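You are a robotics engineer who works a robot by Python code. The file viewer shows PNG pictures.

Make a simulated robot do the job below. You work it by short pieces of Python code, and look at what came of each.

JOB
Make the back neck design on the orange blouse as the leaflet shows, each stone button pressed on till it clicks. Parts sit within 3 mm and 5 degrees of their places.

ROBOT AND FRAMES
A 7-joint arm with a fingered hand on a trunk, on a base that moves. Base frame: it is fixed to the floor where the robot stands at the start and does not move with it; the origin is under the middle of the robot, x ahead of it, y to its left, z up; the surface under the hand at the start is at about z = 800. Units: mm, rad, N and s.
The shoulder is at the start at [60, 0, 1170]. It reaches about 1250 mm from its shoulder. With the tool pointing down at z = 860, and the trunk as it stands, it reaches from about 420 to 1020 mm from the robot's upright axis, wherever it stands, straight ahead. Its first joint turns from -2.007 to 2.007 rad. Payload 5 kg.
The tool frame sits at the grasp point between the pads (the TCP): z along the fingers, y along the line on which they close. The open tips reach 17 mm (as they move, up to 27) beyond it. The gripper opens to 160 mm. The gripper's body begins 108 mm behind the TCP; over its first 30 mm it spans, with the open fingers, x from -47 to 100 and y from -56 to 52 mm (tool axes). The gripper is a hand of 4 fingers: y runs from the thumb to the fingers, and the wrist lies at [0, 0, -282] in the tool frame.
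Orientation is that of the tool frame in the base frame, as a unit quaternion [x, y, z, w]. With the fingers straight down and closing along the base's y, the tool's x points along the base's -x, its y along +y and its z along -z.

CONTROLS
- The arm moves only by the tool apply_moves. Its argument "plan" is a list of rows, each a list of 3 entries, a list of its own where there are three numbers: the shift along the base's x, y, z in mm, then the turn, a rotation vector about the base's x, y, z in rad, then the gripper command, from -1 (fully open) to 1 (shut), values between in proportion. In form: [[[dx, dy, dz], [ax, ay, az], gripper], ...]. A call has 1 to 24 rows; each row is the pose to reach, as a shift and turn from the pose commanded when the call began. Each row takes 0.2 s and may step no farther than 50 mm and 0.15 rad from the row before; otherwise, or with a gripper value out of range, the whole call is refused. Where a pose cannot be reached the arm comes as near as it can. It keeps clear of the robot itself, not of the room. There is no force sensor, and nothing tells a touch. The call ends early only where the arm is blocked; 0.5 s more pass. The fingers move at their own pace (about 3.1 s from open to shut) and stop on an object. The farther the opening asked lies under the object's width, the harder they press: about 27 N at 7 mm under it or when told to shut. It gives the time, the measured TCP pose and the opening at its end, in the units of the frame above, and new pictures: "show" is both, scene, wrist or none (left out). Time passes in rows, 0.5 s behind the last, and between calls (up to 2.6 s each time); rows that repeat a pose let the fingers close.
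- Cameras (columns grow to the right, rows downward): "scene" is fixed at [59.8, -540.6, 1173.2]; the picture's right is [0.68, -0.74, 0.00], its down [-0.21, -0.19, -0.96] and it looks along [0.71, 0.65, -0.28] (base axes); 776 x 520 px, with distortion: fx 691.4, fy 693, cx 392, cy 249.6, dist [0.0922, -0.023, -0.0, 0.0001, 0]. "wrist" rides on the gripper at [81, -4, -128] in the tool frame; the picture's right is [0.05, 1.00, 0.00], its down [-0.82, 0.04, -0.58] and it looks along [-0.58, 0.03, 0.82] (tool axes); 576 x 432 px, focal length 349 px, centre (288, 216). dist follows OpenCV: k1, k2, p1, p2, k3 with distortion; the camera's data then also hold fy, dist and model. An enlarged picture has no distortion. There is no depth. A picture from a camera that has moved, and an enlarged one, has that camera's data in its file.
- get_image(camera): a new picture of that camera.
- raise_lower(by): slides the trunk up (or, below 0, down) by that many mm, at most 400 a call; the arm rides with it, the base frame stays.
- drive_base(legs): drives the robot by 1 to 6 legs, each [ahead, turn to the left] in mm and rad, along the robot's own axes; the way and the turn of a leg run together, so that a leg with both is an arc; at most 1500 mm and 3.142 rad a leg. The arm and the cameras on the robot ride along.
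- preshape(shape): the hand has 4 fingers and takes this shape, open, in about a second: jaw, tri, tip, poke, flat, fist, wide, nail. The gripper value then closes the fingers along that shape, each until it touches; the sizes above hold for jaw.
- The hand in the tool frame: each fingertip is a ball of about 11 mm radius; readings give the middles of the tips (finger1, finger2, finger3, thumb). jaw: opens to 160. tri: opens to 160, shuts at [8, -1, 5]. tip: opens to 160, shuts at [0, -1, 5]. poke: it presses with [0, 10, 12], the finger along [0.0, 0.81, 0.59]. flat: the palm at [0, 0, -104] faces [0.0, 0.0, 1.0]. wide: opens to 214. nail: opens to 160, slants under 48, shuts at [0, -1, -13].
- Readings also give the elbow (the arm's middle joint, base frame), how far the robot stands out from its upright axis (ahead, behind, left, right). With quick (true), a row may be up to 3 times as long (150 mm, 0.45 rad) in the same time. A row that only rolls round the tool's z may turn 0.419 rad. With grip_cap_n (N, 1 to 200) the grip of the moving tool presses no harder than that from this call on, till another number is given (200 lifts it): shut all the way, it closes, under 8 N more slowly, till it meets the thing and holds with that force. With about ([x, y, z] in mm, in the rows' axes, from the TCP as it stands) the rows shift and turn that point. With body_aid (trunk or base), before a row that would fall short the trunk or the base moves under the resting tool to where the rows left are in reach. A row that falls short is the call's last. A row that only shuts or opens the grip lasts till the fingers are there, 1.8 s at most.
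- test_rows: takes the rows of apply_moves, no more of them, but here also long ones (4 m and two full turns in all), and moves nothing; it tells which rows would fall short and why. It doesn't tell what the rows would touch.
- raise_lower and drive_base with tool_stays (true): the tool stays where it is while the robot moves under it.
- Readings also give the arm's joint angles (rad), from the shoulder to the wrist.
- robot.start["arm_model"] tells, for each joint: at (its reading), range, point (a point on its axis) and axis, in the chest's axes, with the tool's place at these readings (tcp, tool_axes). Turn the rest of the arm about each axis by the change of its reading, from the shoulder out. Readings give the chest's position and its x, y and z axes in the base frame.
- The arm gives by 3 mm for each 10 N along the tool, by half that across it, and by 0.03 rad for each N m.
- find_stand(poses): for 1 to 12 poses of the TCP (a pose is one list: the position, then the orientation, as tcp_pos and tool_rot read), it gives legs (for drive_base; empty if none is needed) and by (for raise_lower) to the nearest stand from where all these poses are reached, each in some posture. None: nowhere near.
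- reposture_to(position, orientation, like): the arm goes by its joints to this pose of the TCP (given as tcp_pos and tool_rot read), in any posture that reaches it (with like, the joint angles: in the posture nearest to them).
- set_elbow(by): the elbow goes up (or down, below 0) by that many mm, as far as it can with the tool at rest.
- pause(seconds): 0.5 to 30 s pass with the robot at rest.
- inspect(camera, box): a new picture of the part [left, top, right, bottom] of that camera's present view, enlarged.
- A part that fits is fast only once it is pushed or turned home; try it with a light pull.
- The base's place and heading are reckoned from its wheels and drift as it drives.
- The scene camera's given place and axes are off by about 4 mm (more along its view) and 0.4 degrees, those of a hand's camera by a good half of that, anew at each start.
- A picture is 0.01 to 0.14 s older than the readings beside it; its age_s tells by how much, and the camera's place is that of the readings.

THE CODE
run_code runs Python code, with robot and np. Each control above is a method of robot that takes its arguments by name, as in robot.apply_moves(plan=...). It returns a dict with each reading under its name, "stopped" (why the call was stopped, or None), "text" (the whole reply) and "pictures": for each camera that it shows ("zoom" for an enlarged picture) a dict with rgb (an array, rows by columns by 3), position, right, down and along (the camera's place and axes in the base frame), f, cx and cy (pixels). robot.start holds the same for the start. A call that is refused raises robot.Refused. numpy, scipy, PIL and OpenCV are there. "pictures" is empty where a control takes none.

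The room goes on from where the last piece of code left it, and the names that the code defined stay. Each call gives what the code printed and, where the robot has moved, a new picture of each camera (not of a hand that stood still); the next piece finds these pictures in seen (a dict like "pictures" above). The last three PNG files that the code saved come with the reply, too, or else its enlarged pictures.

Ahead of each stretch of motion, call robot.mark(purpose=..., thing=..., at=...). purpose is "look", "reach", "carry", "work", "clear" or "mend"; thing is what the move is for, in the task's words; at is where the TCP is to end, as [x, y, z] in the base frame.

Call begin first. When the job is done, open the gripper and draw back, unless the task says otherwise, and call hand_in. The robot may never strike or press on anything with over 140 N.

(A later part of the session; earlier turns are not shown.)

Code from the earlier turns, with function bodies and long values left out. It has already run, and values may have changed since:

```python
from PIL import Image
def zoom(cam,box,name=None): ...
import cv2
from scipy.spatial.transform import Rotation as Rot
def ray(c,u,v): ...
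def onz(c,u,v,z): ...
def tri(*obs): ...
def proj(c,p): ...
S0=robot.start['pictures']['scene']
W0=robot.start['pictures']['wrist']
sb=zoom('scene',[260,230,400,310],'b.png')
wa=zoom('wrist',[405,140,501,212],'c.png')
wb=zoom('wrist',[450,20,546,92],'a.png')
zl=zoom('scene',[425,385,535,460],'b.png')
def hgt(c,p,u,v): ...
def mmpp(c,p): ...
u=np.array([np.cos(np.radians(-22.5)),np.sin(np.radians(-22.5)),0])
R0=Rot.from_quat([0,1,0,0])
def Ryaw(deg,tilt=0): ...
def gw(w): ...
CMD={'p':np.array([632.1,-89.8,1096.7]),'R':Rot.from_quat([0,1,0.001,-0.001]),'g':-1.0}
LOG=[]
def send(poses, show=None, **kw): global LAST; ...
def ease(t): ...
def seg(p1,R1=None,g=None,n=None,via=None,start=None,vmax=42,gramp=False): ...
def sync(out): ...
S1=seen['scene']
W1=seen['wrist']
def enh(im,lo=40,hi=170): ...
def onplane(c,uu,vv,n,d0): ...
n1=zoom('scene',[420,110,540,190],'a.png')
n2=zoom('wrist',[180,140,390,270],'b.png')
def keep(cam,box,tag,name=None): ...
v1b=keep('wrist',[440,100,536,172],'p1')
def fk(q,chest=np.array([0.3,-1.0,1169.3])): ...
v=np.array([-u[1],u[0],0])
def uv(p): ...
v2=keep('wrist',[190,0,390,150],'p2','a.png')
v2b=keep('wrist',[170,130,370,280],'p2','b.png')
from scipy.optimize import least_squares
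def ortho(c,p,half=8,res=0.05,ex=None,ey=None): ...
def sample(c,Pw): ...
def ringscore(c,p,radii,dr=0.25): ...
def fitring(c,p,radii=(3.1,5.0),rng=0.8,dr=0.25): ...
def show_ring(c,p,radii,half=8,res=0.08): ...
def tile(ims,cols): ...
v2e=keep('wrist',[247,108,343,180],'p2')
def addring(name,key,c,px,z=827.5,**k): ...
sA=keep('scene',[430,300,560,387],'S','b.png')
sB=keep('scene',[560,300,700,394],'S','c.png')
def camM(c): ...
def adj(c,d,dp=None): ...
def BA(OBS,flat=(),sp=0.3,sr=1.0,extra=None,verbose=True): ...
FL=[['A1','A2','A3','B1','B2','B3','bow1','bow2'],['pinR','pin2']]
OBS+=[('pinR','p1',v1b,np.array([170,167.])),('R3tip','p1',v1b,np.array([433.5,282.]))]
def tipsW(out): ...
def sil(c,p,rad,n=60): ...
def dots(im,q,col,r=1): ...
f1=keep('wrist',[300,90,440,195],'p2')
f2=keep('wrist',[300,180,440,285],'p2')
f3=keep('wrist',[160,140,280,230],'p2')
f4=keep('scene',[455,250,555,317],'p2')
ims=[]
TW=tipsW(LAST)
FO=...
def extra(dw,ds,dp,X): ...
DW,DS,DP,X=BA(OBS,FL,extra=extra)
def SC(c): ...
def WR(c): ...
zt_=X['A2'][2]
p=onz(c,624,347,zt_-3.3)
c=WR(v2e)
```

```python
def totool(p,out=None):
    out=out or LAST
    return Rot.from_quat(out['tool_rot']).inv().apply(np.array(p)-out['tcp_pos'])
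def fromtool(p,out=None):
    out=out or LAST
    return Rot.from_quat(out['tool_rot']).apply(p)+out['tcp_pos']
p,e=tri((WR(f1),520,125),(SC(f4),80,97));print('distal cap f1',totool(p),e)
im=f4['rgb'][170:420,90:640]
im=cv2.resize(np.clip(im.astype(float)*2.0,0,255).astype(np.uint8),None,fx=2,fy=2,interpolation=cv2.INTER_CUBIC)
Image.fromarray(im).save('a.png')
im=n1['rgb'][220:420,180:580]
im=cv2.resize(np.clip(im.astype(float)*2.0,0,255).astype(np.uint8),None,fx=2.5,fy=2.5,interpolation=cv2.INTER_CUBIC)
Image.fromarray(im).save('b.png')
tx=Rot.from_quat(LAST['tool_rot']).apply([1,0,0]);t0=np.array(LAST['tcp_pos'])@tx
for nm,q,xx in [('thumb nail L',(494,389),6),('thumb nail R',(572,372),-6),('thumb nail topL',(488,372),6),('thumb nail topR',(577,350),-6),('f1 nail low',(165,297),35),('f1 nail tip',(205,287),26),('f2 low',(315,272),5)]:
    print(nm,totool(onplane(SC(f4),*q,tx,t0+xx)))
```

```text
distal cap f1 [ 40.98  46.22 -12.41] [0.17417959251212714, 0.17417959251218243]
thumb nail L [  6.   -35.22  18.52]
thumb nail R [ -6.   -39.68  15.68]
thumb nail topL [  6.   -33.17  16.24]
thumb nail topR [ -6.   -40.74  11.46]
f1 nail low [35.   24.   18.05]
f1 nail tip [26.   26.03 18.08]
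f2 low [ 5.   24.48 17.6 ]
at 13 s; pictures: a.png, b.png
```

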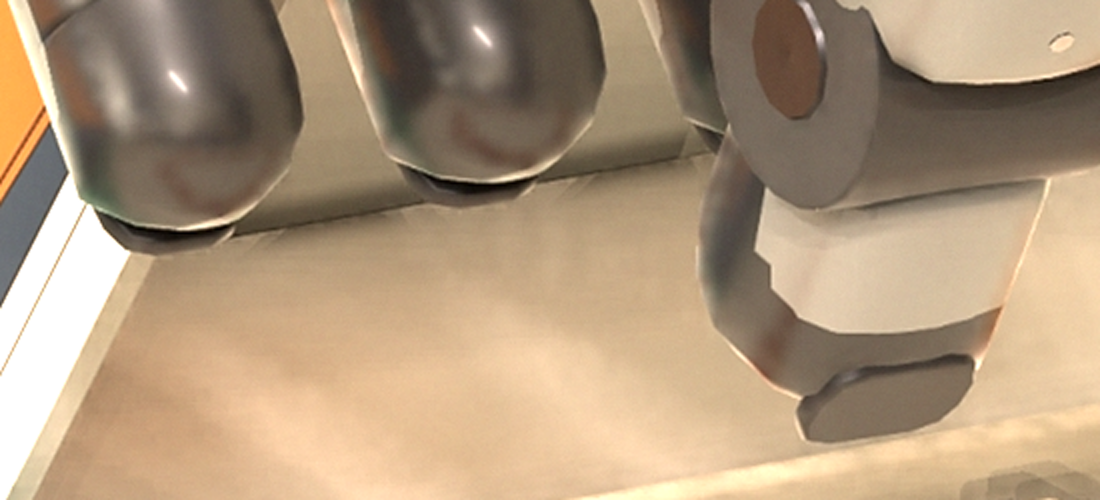

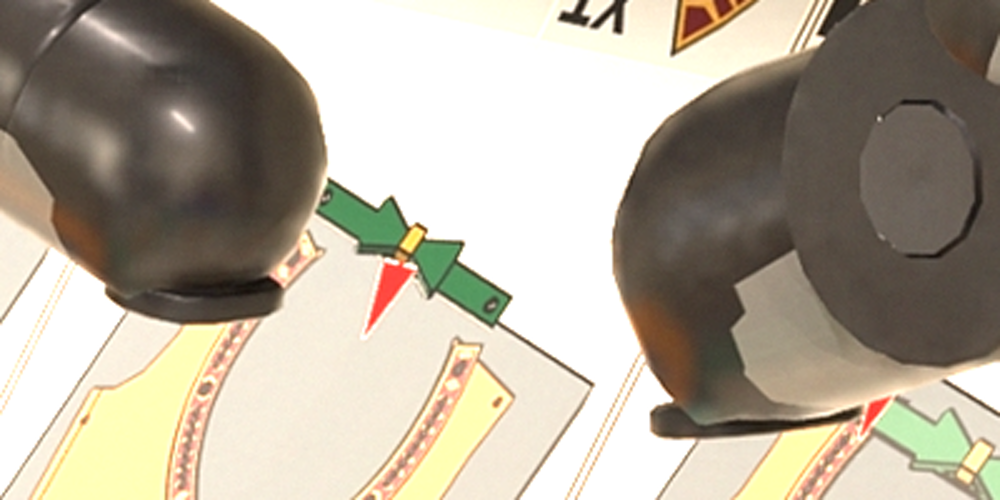

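```python
def W(uu,vv,z): return uu*u+vv*v+np.array([0,0,z])
def off(): return CMD['p']-np.array(LAST['tcp_pos'])
def roff(): return (CMD['R']*Rot.from_quat(LAST['tool_rot']).inv())
tgt=W(774,241.9,825)
print(tgt)
robot.mark(purpose='reach',thing='left neck band',at=list(tgt))
r=send(seg(tgt+off()*[1,0.7,1],Ryaw(-26.3),gw(36),n=6))
print(uv(r['tcp_pos']),r['fingertips'])
g1=keep('wrist',[190,90,400,250],'p3','a.png')
g2=keep('scene',[455,275,555,342],'p3','b.png')
```

```text
[807.65 -72.71 825.  ]
t 14.9 tcp [806.8, -73.1, 824.9] err [-0.25 -2.63  1.  ] roterr(mrad) [2.86 3.44 4.97] w 35.0 tips [-0.2, 27.8, 6.7] [0.3, -31.0, 4.3]
[773.36 241.21 824.9 ] [[30.1, 28.0, 6.0], [-0.2, 27.8, 6.7], [-30.9, 28.6, 6.3], [0.3, -31.0, 4.3]]
at 15 s; pictures: scene, wrist, a.png, b.png
```

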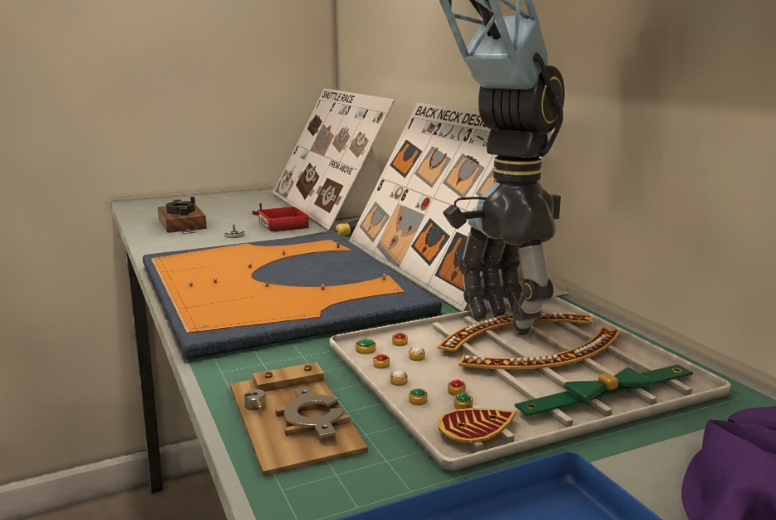

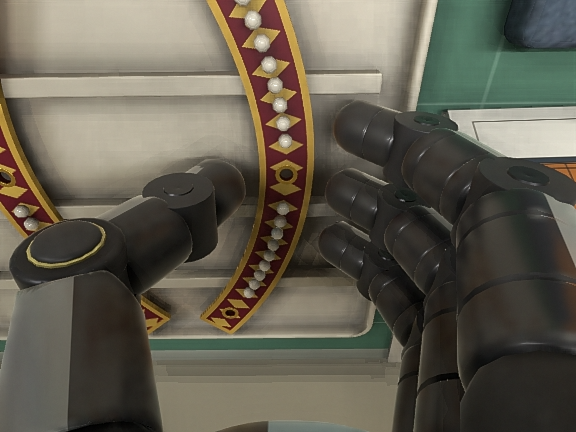

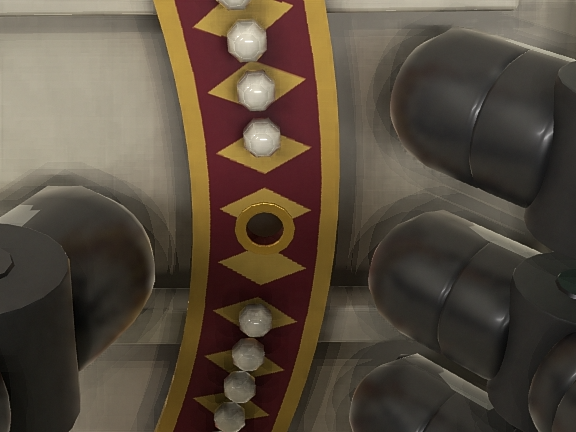

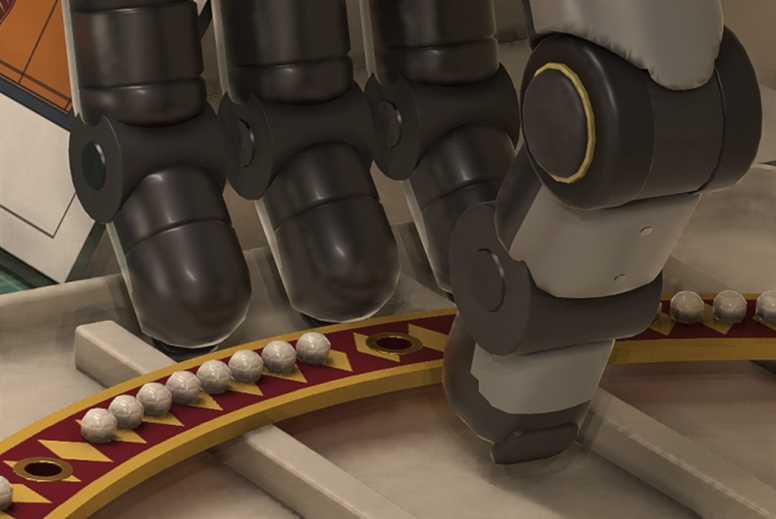

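```python
ims=[]
RR=(3.0,4.7)
def addring(name,key,c,px,z,add=True,**k):
    cc=SC(c) if key=='S' else WR(c)
    p,s=fitring(cc,onz(cc,*px,z),RR,**k);q=proj(cc,p)
    if add:OBS.append((name,key,c,q))
    ims.append(show_ring(cc,p,np.array(RR)*s));print(name,key,uv(p),round(s,3),q)
    return p
g3=keep('wrist',[182,277,278,349],'p3')
addring('A2','p3',g1,(265,228),815.3);addring('A3','p3',g3,(288,213),815.3)
TW=tipsW(LAST)
im=g2['rgb'].copy()
for p,rr in zip(TW,(10.5,10.5,10.5,13)):dots(im,sil(SC(g2),p,rr),(0,255,0))
Image.fromarray(im).save('a.png');Image.fromarray(tile(ims,2)).save('b.png')
DW,DS,DP,X=BA(OBS,FL,extra=extra)
print(totool(X['A2']))
```

```text
A2 p3 [770.78 241.58 815.3 ] 1.038 [264.3  228.26]
A3 p3 [863.91 206.73 815.3 ] 1.035 [288.88 216.14]
cost 58.70035624036812 n 57
dw [-1.33  1.7  -1.29  0.36  2.1   1.8 ] +- [0.43 0.39 0.66 1.46 1.43 2.26]
ds [ 1.03  5.21 -8.87 -3.76  1.43  2.57] +- [1.93 1.16 1.55 1.25 2.1  1.38]
p0 [-0.38 -0.34  0.02 -1.16  1.49  0.05]
p1 [ 0.31  0.74 -0.43  2.53 -0.47  0.39]
p2 [ 0.46 -0.32  0.36 -0.98 -0.92  0.07]
p3 [-0.54  0.17  0.01 -0.12  0.42 -0.27]
A1 [718.41 -59.26 815.07] [686.4  220.17] +- [0.48 0.39 0.45]
A2 [803.81 -71.49 815.1 ] [769.98 241.56] +- [0.47 0.33 0.45]
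A3 [ 877.12 -139.89  815.  ] [863.89 206.42] +- [0.56 0.39 0.45]
B1 [ 686.08 -137.51  815.09] [686.48 135.51] +- [0.49 0.42 0.45]
B2 [ 755.17 -189.15  815.04] [770.08 114.24] +- [0.53 0.4  0.45]
B3 [ 855.37 -192.57  815.05] [863.96 149.42] +- [0.66 0.42 0.46]
R3tip [795.67 146.1  833.38] [679.19 439.47] +- [0.88 0.71 0.72]
bow1 [ 623.51 -220.91  815.06] [660.59  34.51] +- [0.59 0.55 0.46]
bow2 [ 806.75 -296.74  815.07] [858.9   34.57] +- [0.75 0.48 0.47]
pin2 [614.6  126.74 823.86] [519.32 352.29] +- [0.71 0.74 0.61]
pinR [775.07 102.11 823.87] [676.99 390.94] +- [0.73 0.56 0.61]
res [-0.6 -0.2 -0.6 -0.1  0.   0.  -0.7 -0.1  0.1 -0.3 -0.  -0.1  0.1 -0.  -0.   0.1  0.7 -0.1  0.6  0.1  0.9  0.1 -0.1 -0.1  0.2 -0.  -0.4  0.3  0.2 -0.5  0.1
  0.8  0.3  0.   0.5 -0.1 -0.   0.2 -0.3 -0.   0.2  0.1  0.  -0.2 -0.   0.1  0.1 -0.   0.2 -0.2  1.7 -0.1  0.1  0.1 -0.4  0.  -0.3 -0.2 -0.2  0.1  0.3 -0.
 -1.2  0.   0.2 -0.9 -0.4  0.7]
[3.35 0.13 9.81]
at 15 s; pictures: a.png, b.png
```

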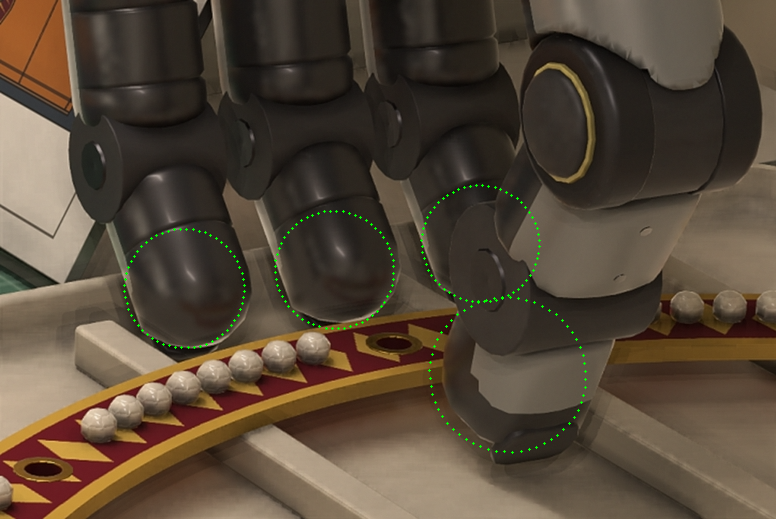

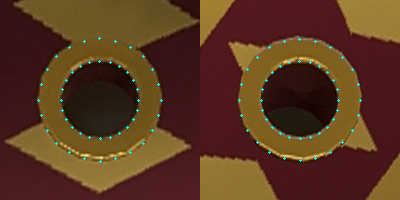

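```python
r=send([(CMD['p'],CMD['R'],gw(12))]*2,grip_cap_n=8)
print(r['fingertips'])
g2=keep('scene',[455,275,555,342],'p3b','b.png')
```

```text
t 16.2 tcp [807.4, -72.9, 825.8] err [ 0.35 -2.43  1.9 ] roterr(mrad) [2.4  1.49 4.97] w 17.7 tips [0.4, 20.1, 5.6] [-0.1, -20.0, 2.5]
[[29.9, 17.1, 6.2], [0.4, 20.1, 5.6], [-30.3, 16.5, 5.8], [-0.1, -20.0, 2.5]]
at 16 s; pictures: scene, wrist, b.png
```

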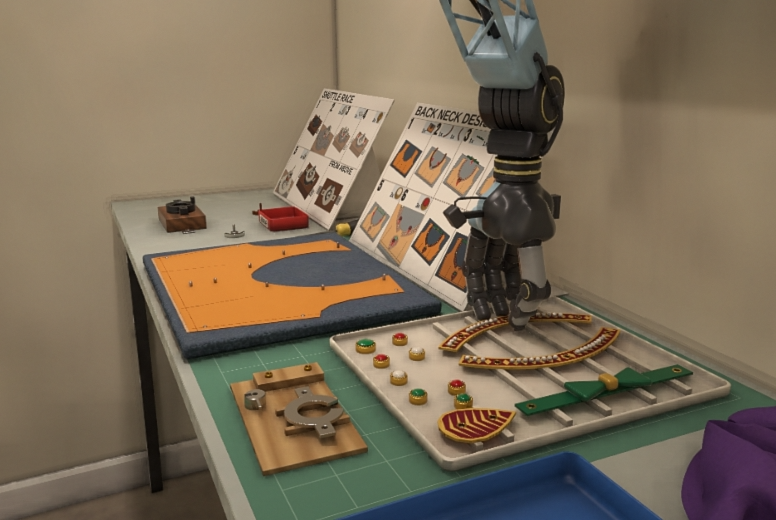

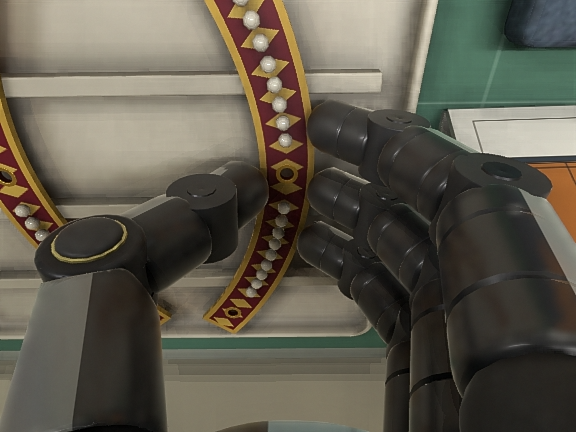

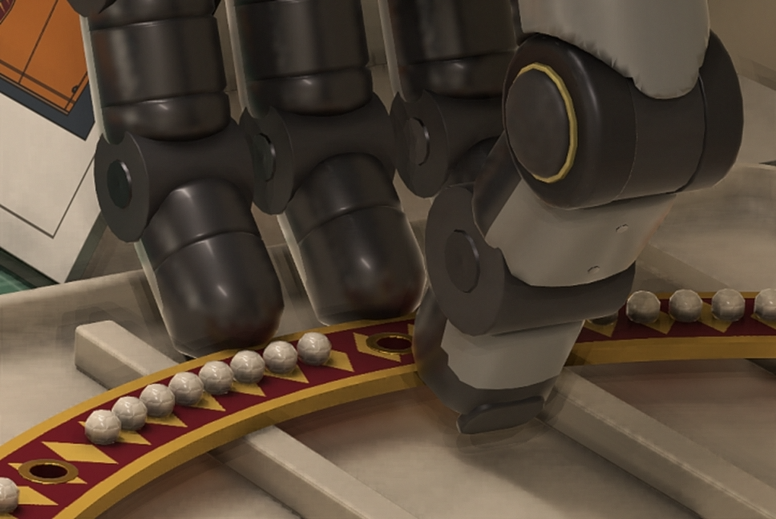

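```python
robot.mark(purpose='carry',thing='left neck band',at=list(CMD['p']+[0,0,10]))
r=send(seg(CMD['p']+[0,0,10],n=3))
print(r['fingertips'])
g2=keep('scene',[430,275,600,360],'p3c','b.png')
```

```text
t 17.3 tcp [808.6, -72.2, 834.4] err [ 1.55 -1.73  0.5 ] roterr(mrad) [2.4  1.49 4.97] w 14.3 tips [0.5, 17.8, 5.4] [0.0, -18.7, 2.6]
[[29.9, 17.1, 6.2], [0.5, 17.8, 5.4], [-30.3, 16.5, 5.8], [0.0, -18.7, 2.6]]
at 17 s; pictures: scene, wrist, b.png
```

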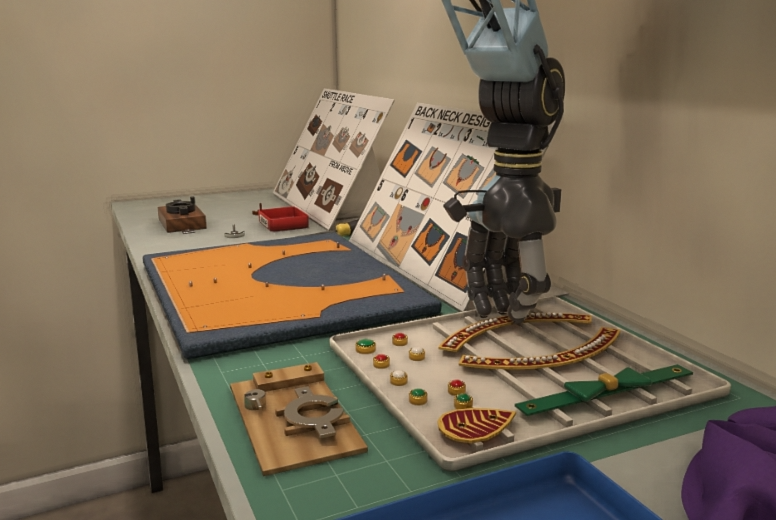

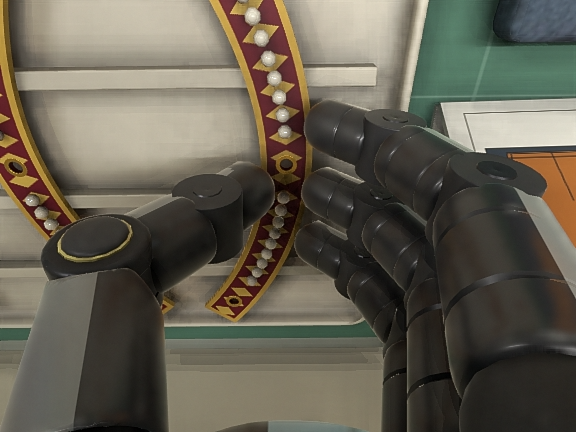

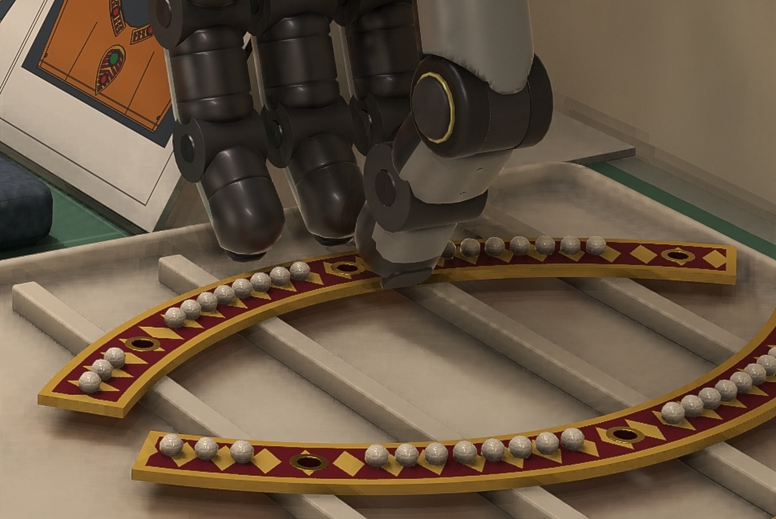

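```python
c=WR(seen['wrist']);ims=[]
pA2=addring('A2','p3c',seen['wrist'],(286,164),815.1,add=False,dr=0.4)
tgt=W(775.4,241.6,822.2)
robot.mark(purpose='mend',thing='left neck band',at=list(tgt))
o=np.array([0.0,2.3,-0.9])
rows=[(CMD['p'],CMD['R'],gw(34))]
rows+=seg(tgt+o,Ryaw(-26.6,-2),gw(34),n=4)
r=send(rows)
print(uv(r['tcp_pos']),r['fingertips'])
g2=keep('scene',[455,275,555,342],'p4','b.png')
```

```text
A2 p3c [770.06 241.46 815.1 ] 1.015 [285.82 164.62]
t 19.3 tcp [809.5, -73.6, 822.7] err [ 0.67 -2.38  1.4 ] roterr(mrad) [-3.85  0.97 -1.95] w 35.1 tips [0.0, 26.3, 6.2] [-0.5, -29.3, 2.5]
[776.05 241.78 822.7 ] [[29.8, 26.1, 6.5], [0.0, 26.3, 6.2], [-29.9, 26.6, 5.5], [-0.5, -29.3, 2.5]]
at 19 s; pictures: scene, wrist, b.png
```

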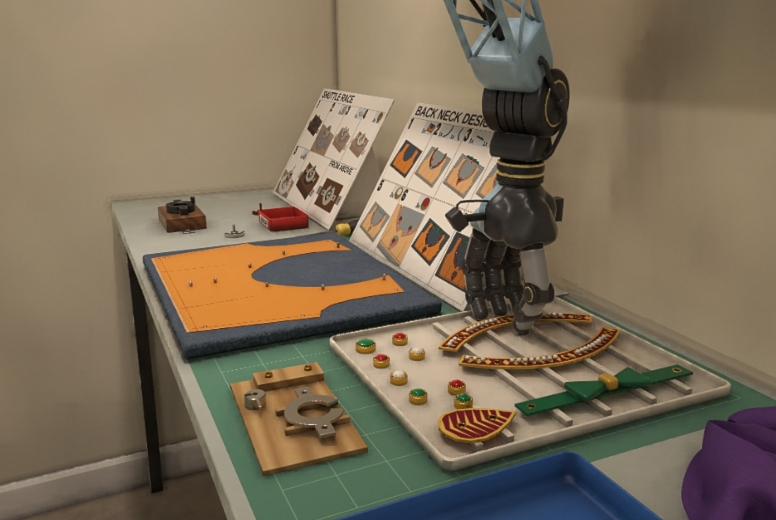

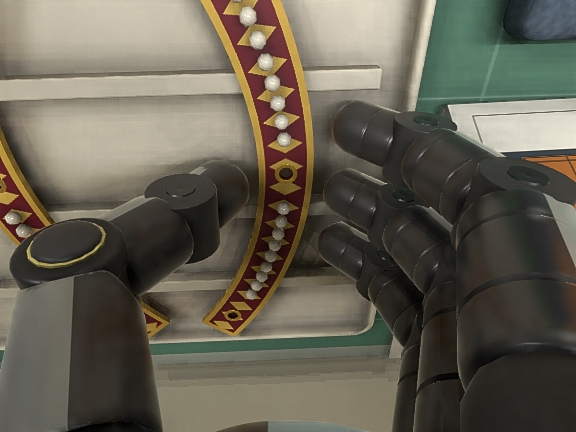

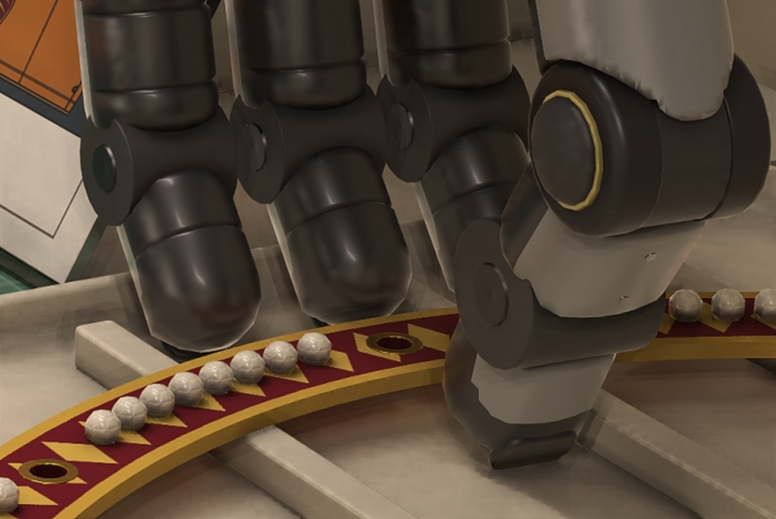

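```python
p=CMD['p']+[0,0,-1.2]
r=send([(p,CMD['R'],CMD['g']),(p,CMD['R'],1.0)],grip_cap_n=10)
print(r['fingertips'])
if r['grip_width']>17:
    robot.mark(purpose='carry',thing='left neck band',at=list(CMD['p']+[0,0,14]))
    r=send(seg(CMD['p']+[0,0,14],n=3))
    print(r['fingertips'])
g2=keep('scene',[430,275,600,360],'p4c','b.png')
```

```text
t 20.8 tcp [810.7, -74.2, 824.4] err [ 1.87 -2.98  4.3 ] roterr(mrad) [-3.85  0.97 -1.95] w 18.0 tips [-0.1, 19.3, 5.6] [0.2, -22.7, 3.2]
[[29.8, 16.8, 6.2], [-0.1, 19.3, 5.6], [-30.9, 17.8, 6.5], [0.2, -22.7, 3.2]]
t 21.9 tcp [810.1, -72.9, 834.2] err [ 1.27 -1.68  0.1 ] roterr(mrad) [-0.44 -1.99  3.88] w 10.7 tips [0.5, 15.9, 6.4] [0.0, -15.9, 3.6]
[[29.9, 13.6, 6.6], [0.5, 15.9, 6.4], [-30.1, 12.6, 6.3], [0.0, -15.9, 3.6]]
at 22 s; pictures: scene, wrist, b.png
```

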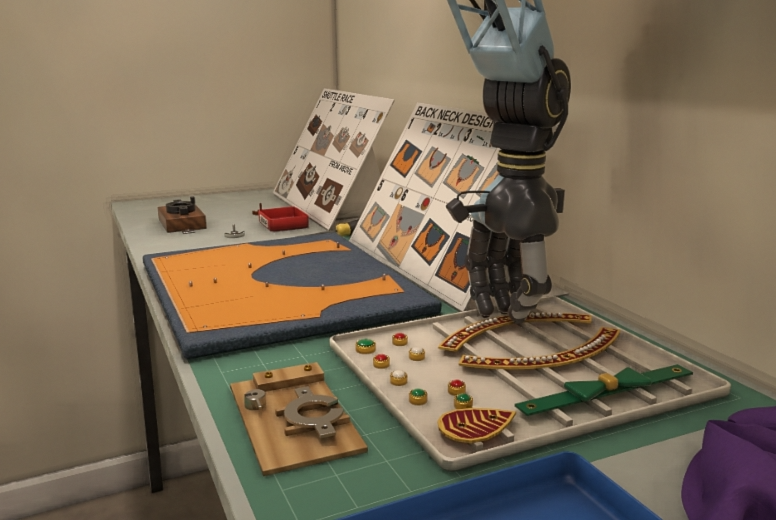

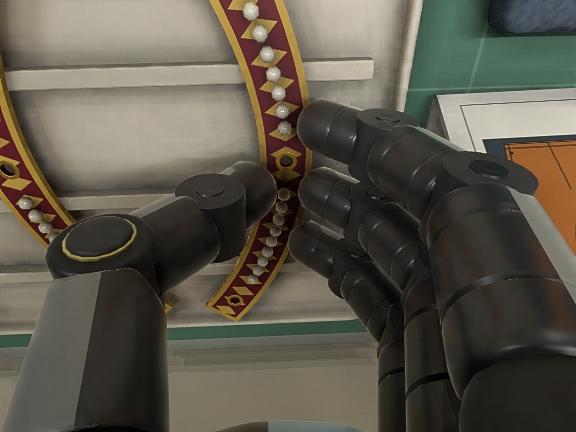

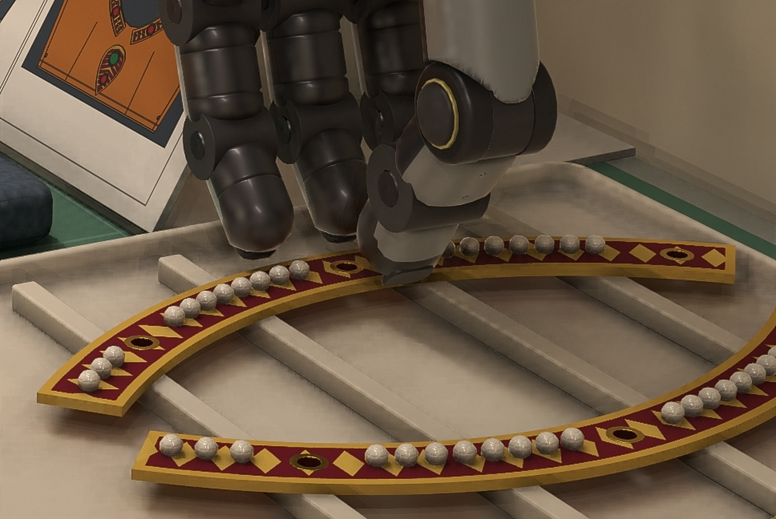

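```python
def A0(c,k): return adj(c,DW,DP[k])
p,e=tri((A0(W1,'p1'),15,252),(SC(S1),522,118));print('thumb knuckle',totool(p,LOG[0]),e)
p,e=tri((A0(n2,'p1'),112,146),(SC(n1),452,394));print('thumb nail',totool(p,LOG[0]),e)
p,e=tri((A0(n2,'p1'),432,172),(SC(n1),270,346));print('finger nail',totool(p,LOG[0]),e)
p,e=tri((SC(S0),464,311),(A0(W0,'p0'),345,195),(A0(W1,'p1'),365,157));print('leaflet corner',uv(p),e)
def bigortho(c,uc,vc,z,half,res,step=50):
    im=ortho(c,W(uc,vc,z),half,res).copy();n=im.shape[0]
    for a in np.arange(np.ceil((uc-half)/step)*step,uc+half,step):
        y=int((n-1)/2-(a-uc)/res);cv2.line(im,(0,y),(n,y),(0,255,255),1);cv2.putText(im,str(int(a)),(2,y-2),0,0.45,(255,255,0),1)
    for a in np.arange(np.ceil((vc-half)/step)*step,vc+half,step):
        x=int((n-1)/2-(a-vc)/res);cv2.line(im,(x,0),(x,n),(0,255,255),1);cv2.putText(im,str(int(a)),(x+2,12),0,0.45,(255,255,0),1)
    return im
Image.fromarray(bigortho(A0(W0,'p0'),700,130,812,300,0.6)).save('a.png')
Image.fromarray(bigortho(SC(S0),560,180,808,330,0.66)).save('b.png')
Image.fromarray(bigortho(SC(S0),570,530,823,220,0.44)).save('c.png')
```

```text
thumb knuckle [ 12.02 -76.88 -60.62] [2.504411419091596, 2.5044114190918827]
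thumb nail [  4.53 -30.81  -0.06] [0.272330673460278, 0.27233067346015044]
finger nail [ 2.28 17.91 -1.74] [1.6555253086878923, 1.6555253086879809]
leaflet corner [745.58 310.63 806.45] [0.5435590329507344, 0.5019863139474359, 0.9949329192480695]
at 22 s; pictures: a.png, b.png, c.png
```

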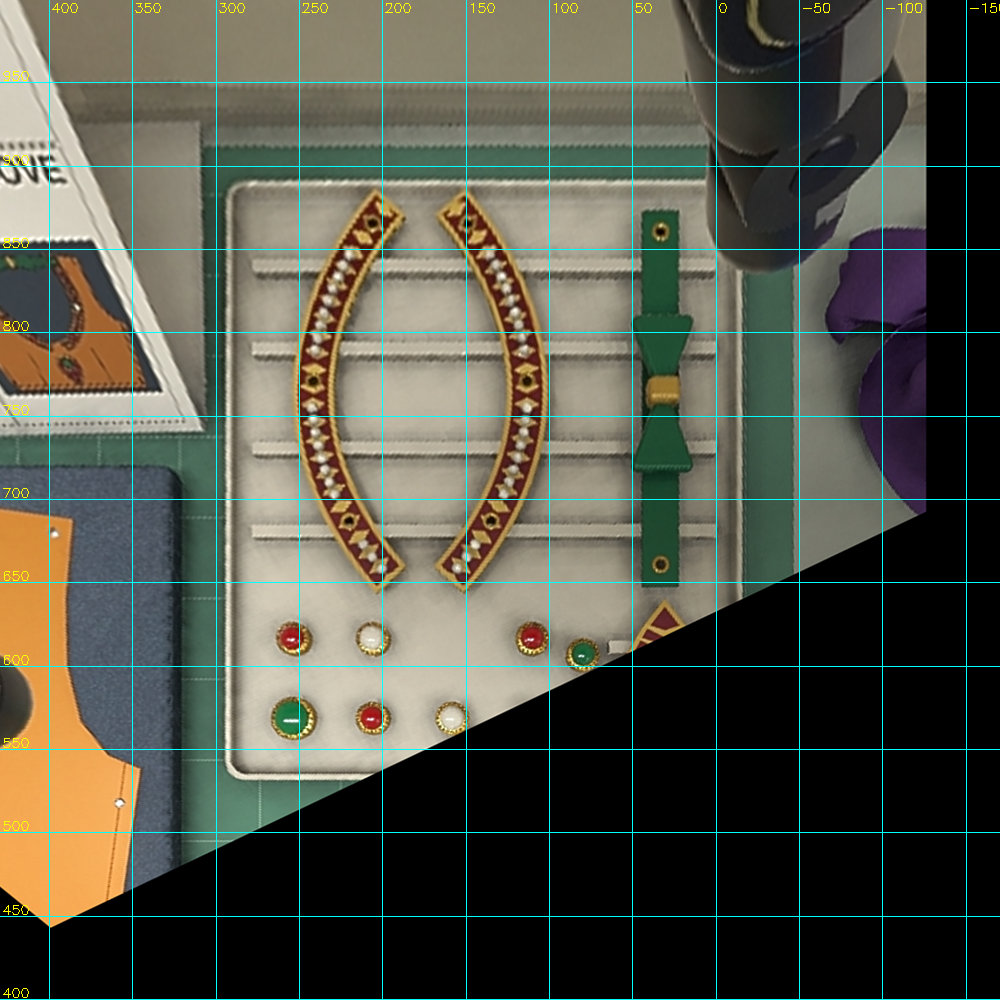

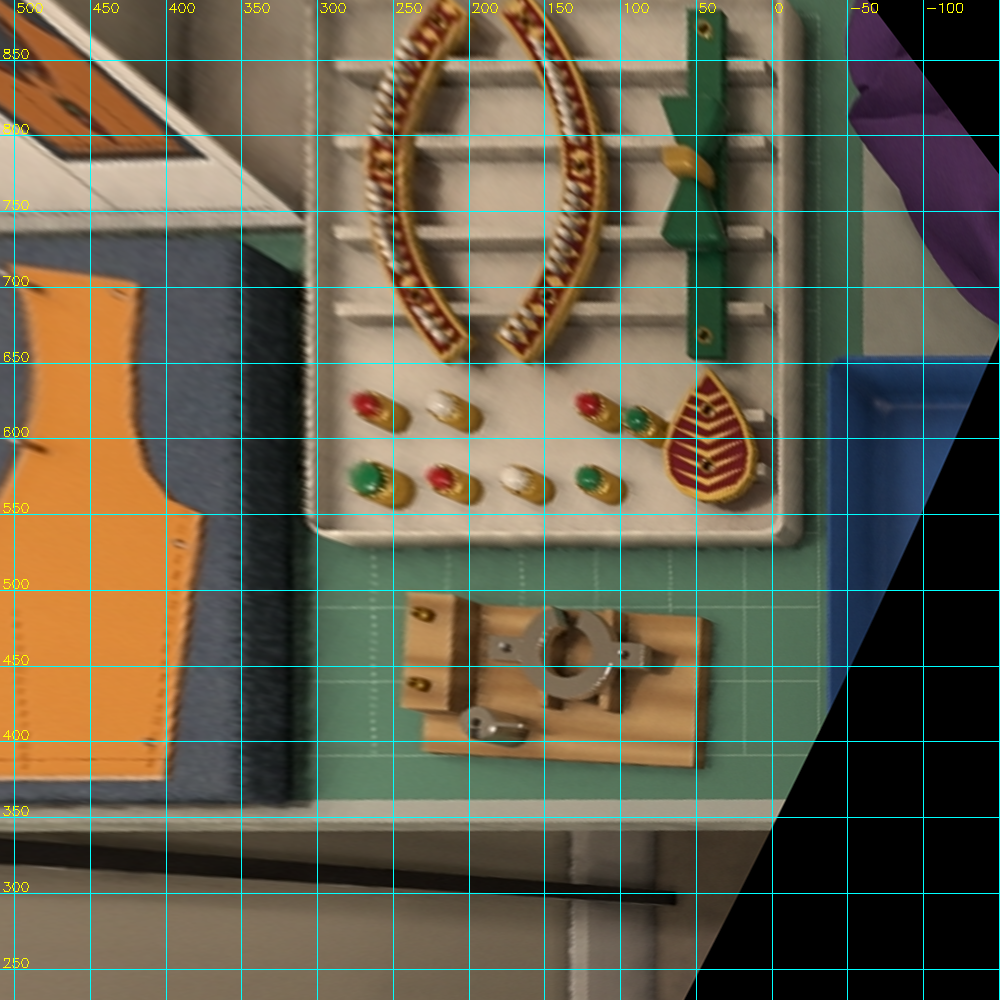

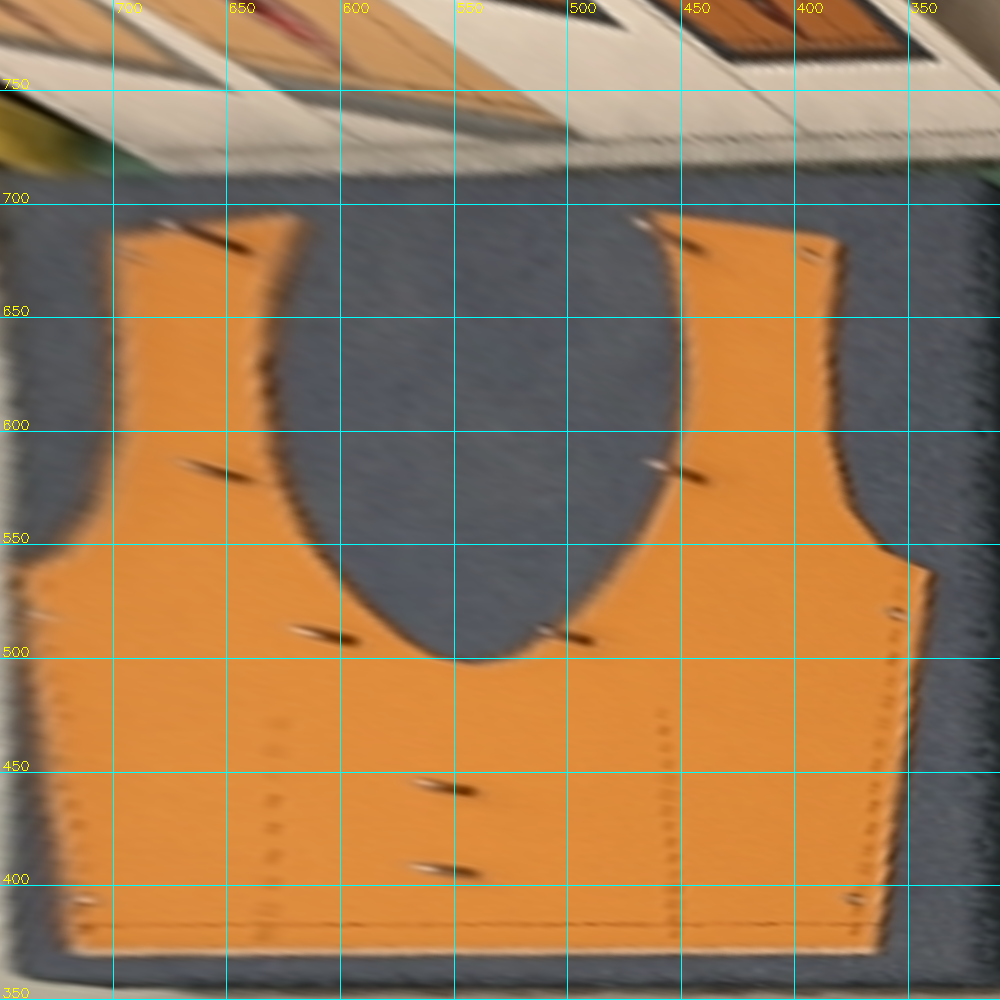

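```python
def trap(t,a=0.25):
    t=np.clip(t,0,1);vm=1/(1-a)
    return np.where(t<a,vm*t*t/(2*a),np.where(t>1-a,1-vm*(1-t)**2/(2*a),vm*(t-a/2)))
YAW={'y':-26.6,'t':-2.0}
def path(pts,yaw=None,tilt=None,g=None,n=None,r0=0.0,r1=1.0,rad=25,gat=0.0,vmax=44,a=0.25):
    # smooth polyline through pts (corners rounded), yaw in deg (unwrapped)
    y0,t0=YAW['y'],YAW['t'];yaw=y0 if yaw is None else yaw;tilt=t0 if tilt is None else tilt;g=CMD['g'] if g is None else g
    Q=[CMD['p']]+[np.array(p,float) for p in pts];C=[Q[0]]
    for i in range(1,len(Q)-1):
        d0=Q[i]-Q[i-1];d1=Q[i+1]-Q[i];l0=np.linalg.norm(d0);l1=np.linalg.norm(d1)
        A=Q[i]-d0/l0*min(rad,l0*0.5);B=Q[i]+d1/l1*min(rad*2,l1*0.5)
        C+=[(1-s)**2*A+2*s*(1-s)*Q[i]+s*s*B for s in np.linspace(0,1,20)]
    C=np.array(C+[Q[-1]]);s=np.r_[0,np.cumsum(np.linalg.norm(np.diff(C,axis=0),axis=1)+1e-9)]
    ang=np.radians(np.hypot(yaw-y0,tilt-t0))
    nn=int(np.ceil(max(s[-1]/(1-a)/vmax,ang/0.85/0.146/(r1-r0),1)));n=max(n or 1,nn)
    o=[]
    for i in range(1,n+1):
        f=float(trap(i/n,a));fr=float(trap((i/n-r0)/(r1-r0),0.15))
        o.append((np.array([np.interp(f*s[-1],s,C[:,k]) for k in range(3)]),Ryaw(y0+(yaw-y0)*fr,t0+(tilt-t0)*fr),g if i/n>gat else CMD['g']))
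    YAW['y'],YAW['t']=yaw,tilt
    return o
def dry(rows):
    plan=[[list(map(float,np.array(p)-CMD['p'])),list(map(float,(R*CMD['R'].inv()).as_rotvec())),float(g)] for p,R,g in rows[:24]]
    return robot.test_rows(plan=plan)['text']
tgt=W(761,114,880)
rows=path([CMD['p']+[0,0,40],tgt],yaw=-160,tilt=0,g=gw(12),r0=0.18,n=23,a=0.12)
print(len(rows));print(dry(rows))
for p,R,g in rows[:10]:print(uv(p),np.degrees((R*R0.inv()).as_rotvec()[2]))
```

```text
23
every row is in reach
fingertips at the last pose, as now bent (base frame): [[780.0, -188.0, 875.0], [753.0, -201.0, 875.0], [724.0, -209.0, 875.0], [743.0, -174.0, 877.0]]
[774.52 243.72 835.53] -26.59727944980259
[774.52 243.72 839.83] -26.59727944980259
[774.52 243.72 846.91] -26.59727944980259
[774.51 243.68 854.81] -26.59727944980259
[774.26 241.19 862.19] -27.684962715026984
[773.65 235.41 867.47] -31.68512199650263
[772.91 228.32 870.85] -38.62525401729147
[772.13 220.79 873.08] -46.94642598568477
[771.32 213.06 874.57] -55.267735560981855
[770.51 205.26 875.55] -63.58916558302456
at 22 s; pictures: scene, wrist
```

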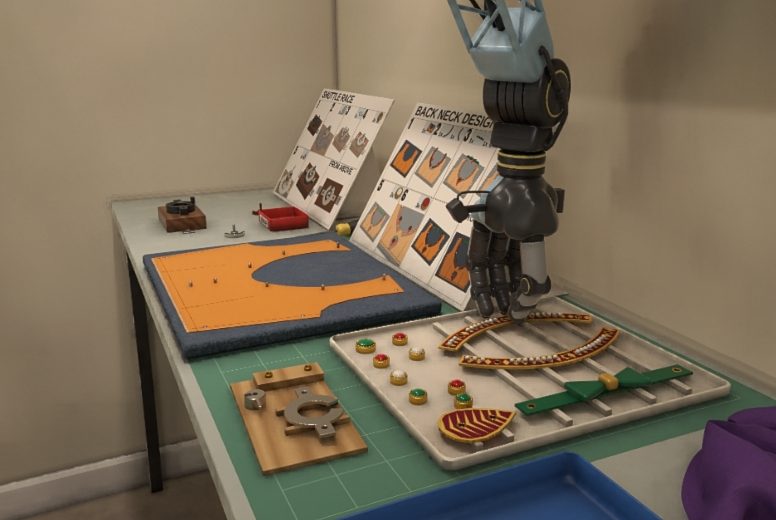

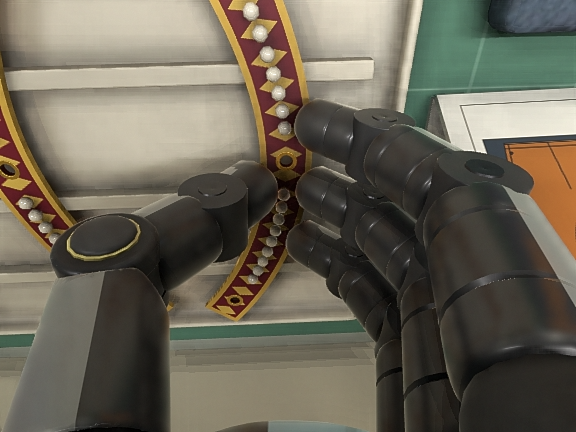

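```python
robot.mark(purpose='mend',thing='right neck band',at=list(tgt))
r=send(rows)
if not r['stopped']:
    r=robot.preshape(shape='nail');LAST=r;CMD['g']=-1.0
    print(r['text'])
```

```text
t 27.2 tcp [748.5, -189.7, 880.8] err [ 1.8 -3.8  0.8] roterr(mrad) [-3.94 -0.69  0.63] w 12.5 tips [0.2, 17.4, 6.5] [0.2, -19.4, 3.9]
time_s: 28.1
tcp_pos: [748.7, -189.7, 880.7]
tool_rot: [0.985, 0.175, 0.0, 0.002]
grip_width: 159.9
shape: nail
fingertips: [[29.6, 120.9, -10.9], [0.5, 90.0, 6.8], [-29.4, 120.4, -11.0], [0.4, -89.0, 6.1]]
joint angles: [0.012, 0.826, -0.363, 1.658, 0.396, 0.728, 0.653]
elbow: [456.1, -19.7, 1478.8]
trunk travel left (down, up): [-525.0, 465.0]
robot x, y, heading: [-2.1, 0.9, -0.004]
stands out: [850.0, 310.0, 350.0, 350.0]
chest position: [0.3, -1.1, 1169.4]
chest axes: [[1.0, 0.0, -0.0001], [0.0, 1.0, 0.0], [0.0001, 0.0, 1.0]]
at 28 s; pictures: scene, wrist
```

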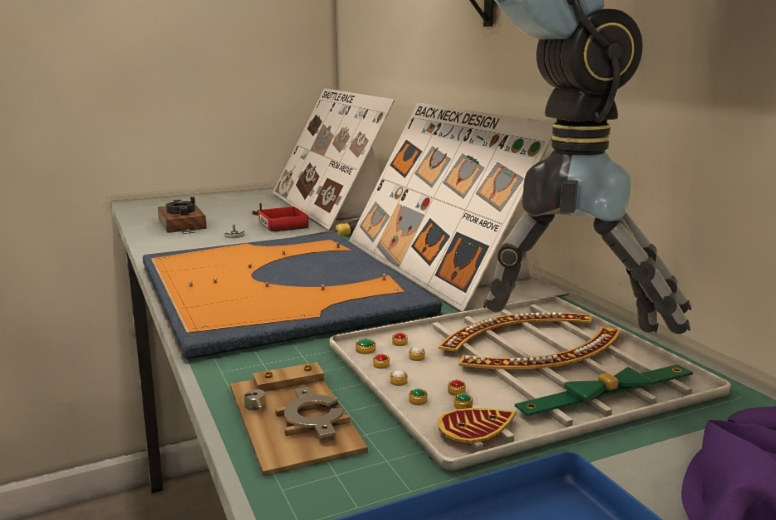

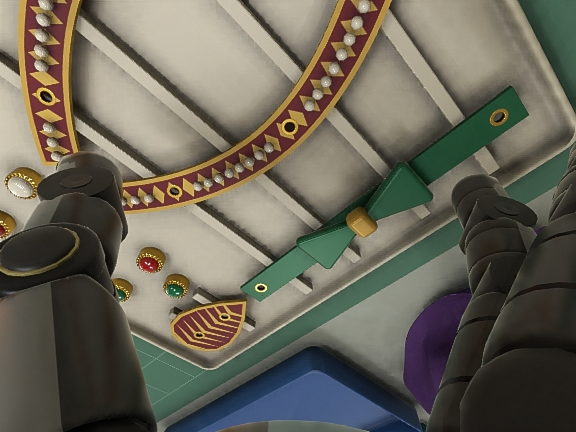

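```python
def cur(cam='wrist'):
    return robot.get_image(camera=cam)['pictures'][cam]
def zoomat(p,key,cam='wrist',c0=None,w=96):
    c0=c0 or cur(cam);q=proj(WR(c0) if cam=='wrist' else SC(c0),p)
    H,Wd=c0['rgb'].shape[:2]
    if not(0<q[0]<Wd and 0<q[1]<H): return None
    h=w*H/Wd
    l=float(np.clip(q[0]-w/2,0,Wd-w));t=float(np.clip(q[1]-h/2,0,H-h))
    return keep(cam,[int(l),int(t),int(l+w),int(t+h)],key)
def sight(name,p,key,add=True,c0=None,rng=1.6):
    z=zoomat(p,key,c0=c0)
    if z is None: print(name,'not in view');return None
    return addring(name,key,z,proj(WR(z),p),p[2],add=add,rng=rng,dr=0.3)
ims=[];c0=cur()
X['leaf1']=onz(SC(zl),260,279,815.1);X['leaf2']=onz(SC(zl),477,223,815.1)
addring('leaf1','S',zl,(260,279),815.1,dr=0.4);addring('leaf2','S',zl,(477,223),815.1,dr=0.4)
for n_ in ['B1','B2','bow1','bow2','leaf1','leaf2']:sight(n_,X[n_],'p5',c0=c0)
Image.fromarray(tile(ims,4)).save('a.png')
FL[0]+=['leaf1','leaf2']
DW,DS,DP,X=BA(OBS,FL,extra=extra)
```

```text
leaf1 S [576.29  32.09 815.1 ] 1.045 [259.12 279.52]
leaf2 S [612.2   32.09 815.1 ] 1.047 [476.02 223.33]
B1 p5 [686.28 137.4  815.09] 0.993 [275.77 209.52]
B2 p5 [769.5  115.4  815.04] 1.029 [279.84 215.33]
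bow1 p5 [660.58  36.12 815.06] 1.036 [282.97 212.09]
bow2 p5 [858.35  36.96 815.07] 1.058 [274.96 206.27]
leaf1 p5 [576.    33.15 815.1 ] 1.039 [282.67 216.57]
leaf2 p5 [611.83  33.03 815.1 ] 1.041 [281.19 215.89]
cost 84.21833352065792 n 69
dw [-0.94  1.85 -1.25  0.48  2.29  4.26] +- [0.34 0.34 0.44 1.21 1.36 1.86]
ds [-0.14  6.32 -8.64 -2.59  2.55  3.03] +- [1.7  0.96 1.33 1.03 1.91 1.19]
p0 [-0.29 -0.38 -0.01 -1.38  1.23  0.28]
p1 [ 0.38  0.74 -0.47  2.38 -0.67  0.11]
p2 [ 0.4  -0.24  0.47 -0.99 -0.65  0.15]
p3 [-0.55  0.28 -0.05  0.11  0.52 -0.16]
p5 [ 0.02 -0.25  0.1  -0.94 -0.23 -0.01]
A1 [718.88 -58.58 814.66] [686.57 220.98] +- [0.29 0.26 0.4 ]
A2 [804.26 -71.02 814.73] [770.22 242.16] +- [0.29 0.24 0.41]
A3 [ 877.5  -139.64  814.65] [864.14 206.8 ] +- [0.39 0.31 0.4 ]
B1 [ 686.44 -136.68  814.59] [686.49 136.42] +- [0.23 0.26 0.39]
B2 [ 755.19 -188.8   814.71] [769.96 114.57] +- [0.26 0.24 0.4 ]
B3 [ 855.67 -192.23  814.64] [864.09 149.85] +- [0.45 0.34 0.41]
R3tip [796.75 147.01 833.07] [679.84 440.73] +- [0.78 0.63 0.67]
bow1 [ 623.6  -220.32  814.58] [660.44  35.1 ] +- [0.34 0.38 0.4 ]
bow2 [ 807.01 -296.25  814.52] [858.95  35.13] +- [0.43 0.37 0.41]
leaf1 [ 544.48 -190.44  814.69] [575.92  32.42] +- [0.47 0.51 0.41]
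leaf2 [ 577.54 -204.32  814.72] [611.77  32.25] +- [0.44 0.46 0.41]
pin2 [615.32 127.89 823.48] [519.54 353.63] +- [0.59 0.62 0.56]
pinR [776.01 102.99 823.5 ] [677.53 392.12] +- [0.62 0.48 0.56]
res [-0.6 -0.3 -0.8 -0.5 -0.3 -0.1  0.2  0.1 -0.7 -1.   0.  -0.1 -0.5  0.   0.8  0.7  0.6  0.   1.8  0.8 -0.2 -0.4 -0.3 -0.4  0.2  0.  -0.9  0.3  0.6 -0.7  0.3
  1.   0.2  0.   0.7  0.1 -0.8 -0.1  0.2  0.2  0.3  0.1  0.  -0.1 -0.5 -0.2  0.1 -0.4  0.4 -0.2  1.8  0.   0.2  0.2 -0.3  0.1 -0.7 -0.3 -0.4  0.2  0.3 -0.1
 -1.2 -0.1  0.3 -0.9 -0.3  0.6  0.1  0.2  0.3  0.5  1.3  1.3 -0.8 -1.5 -0.3 -0.   0.5  0.7 -0.1 -0.1 -0.3 -0.2]
at 28 s; pictures: a.png
```

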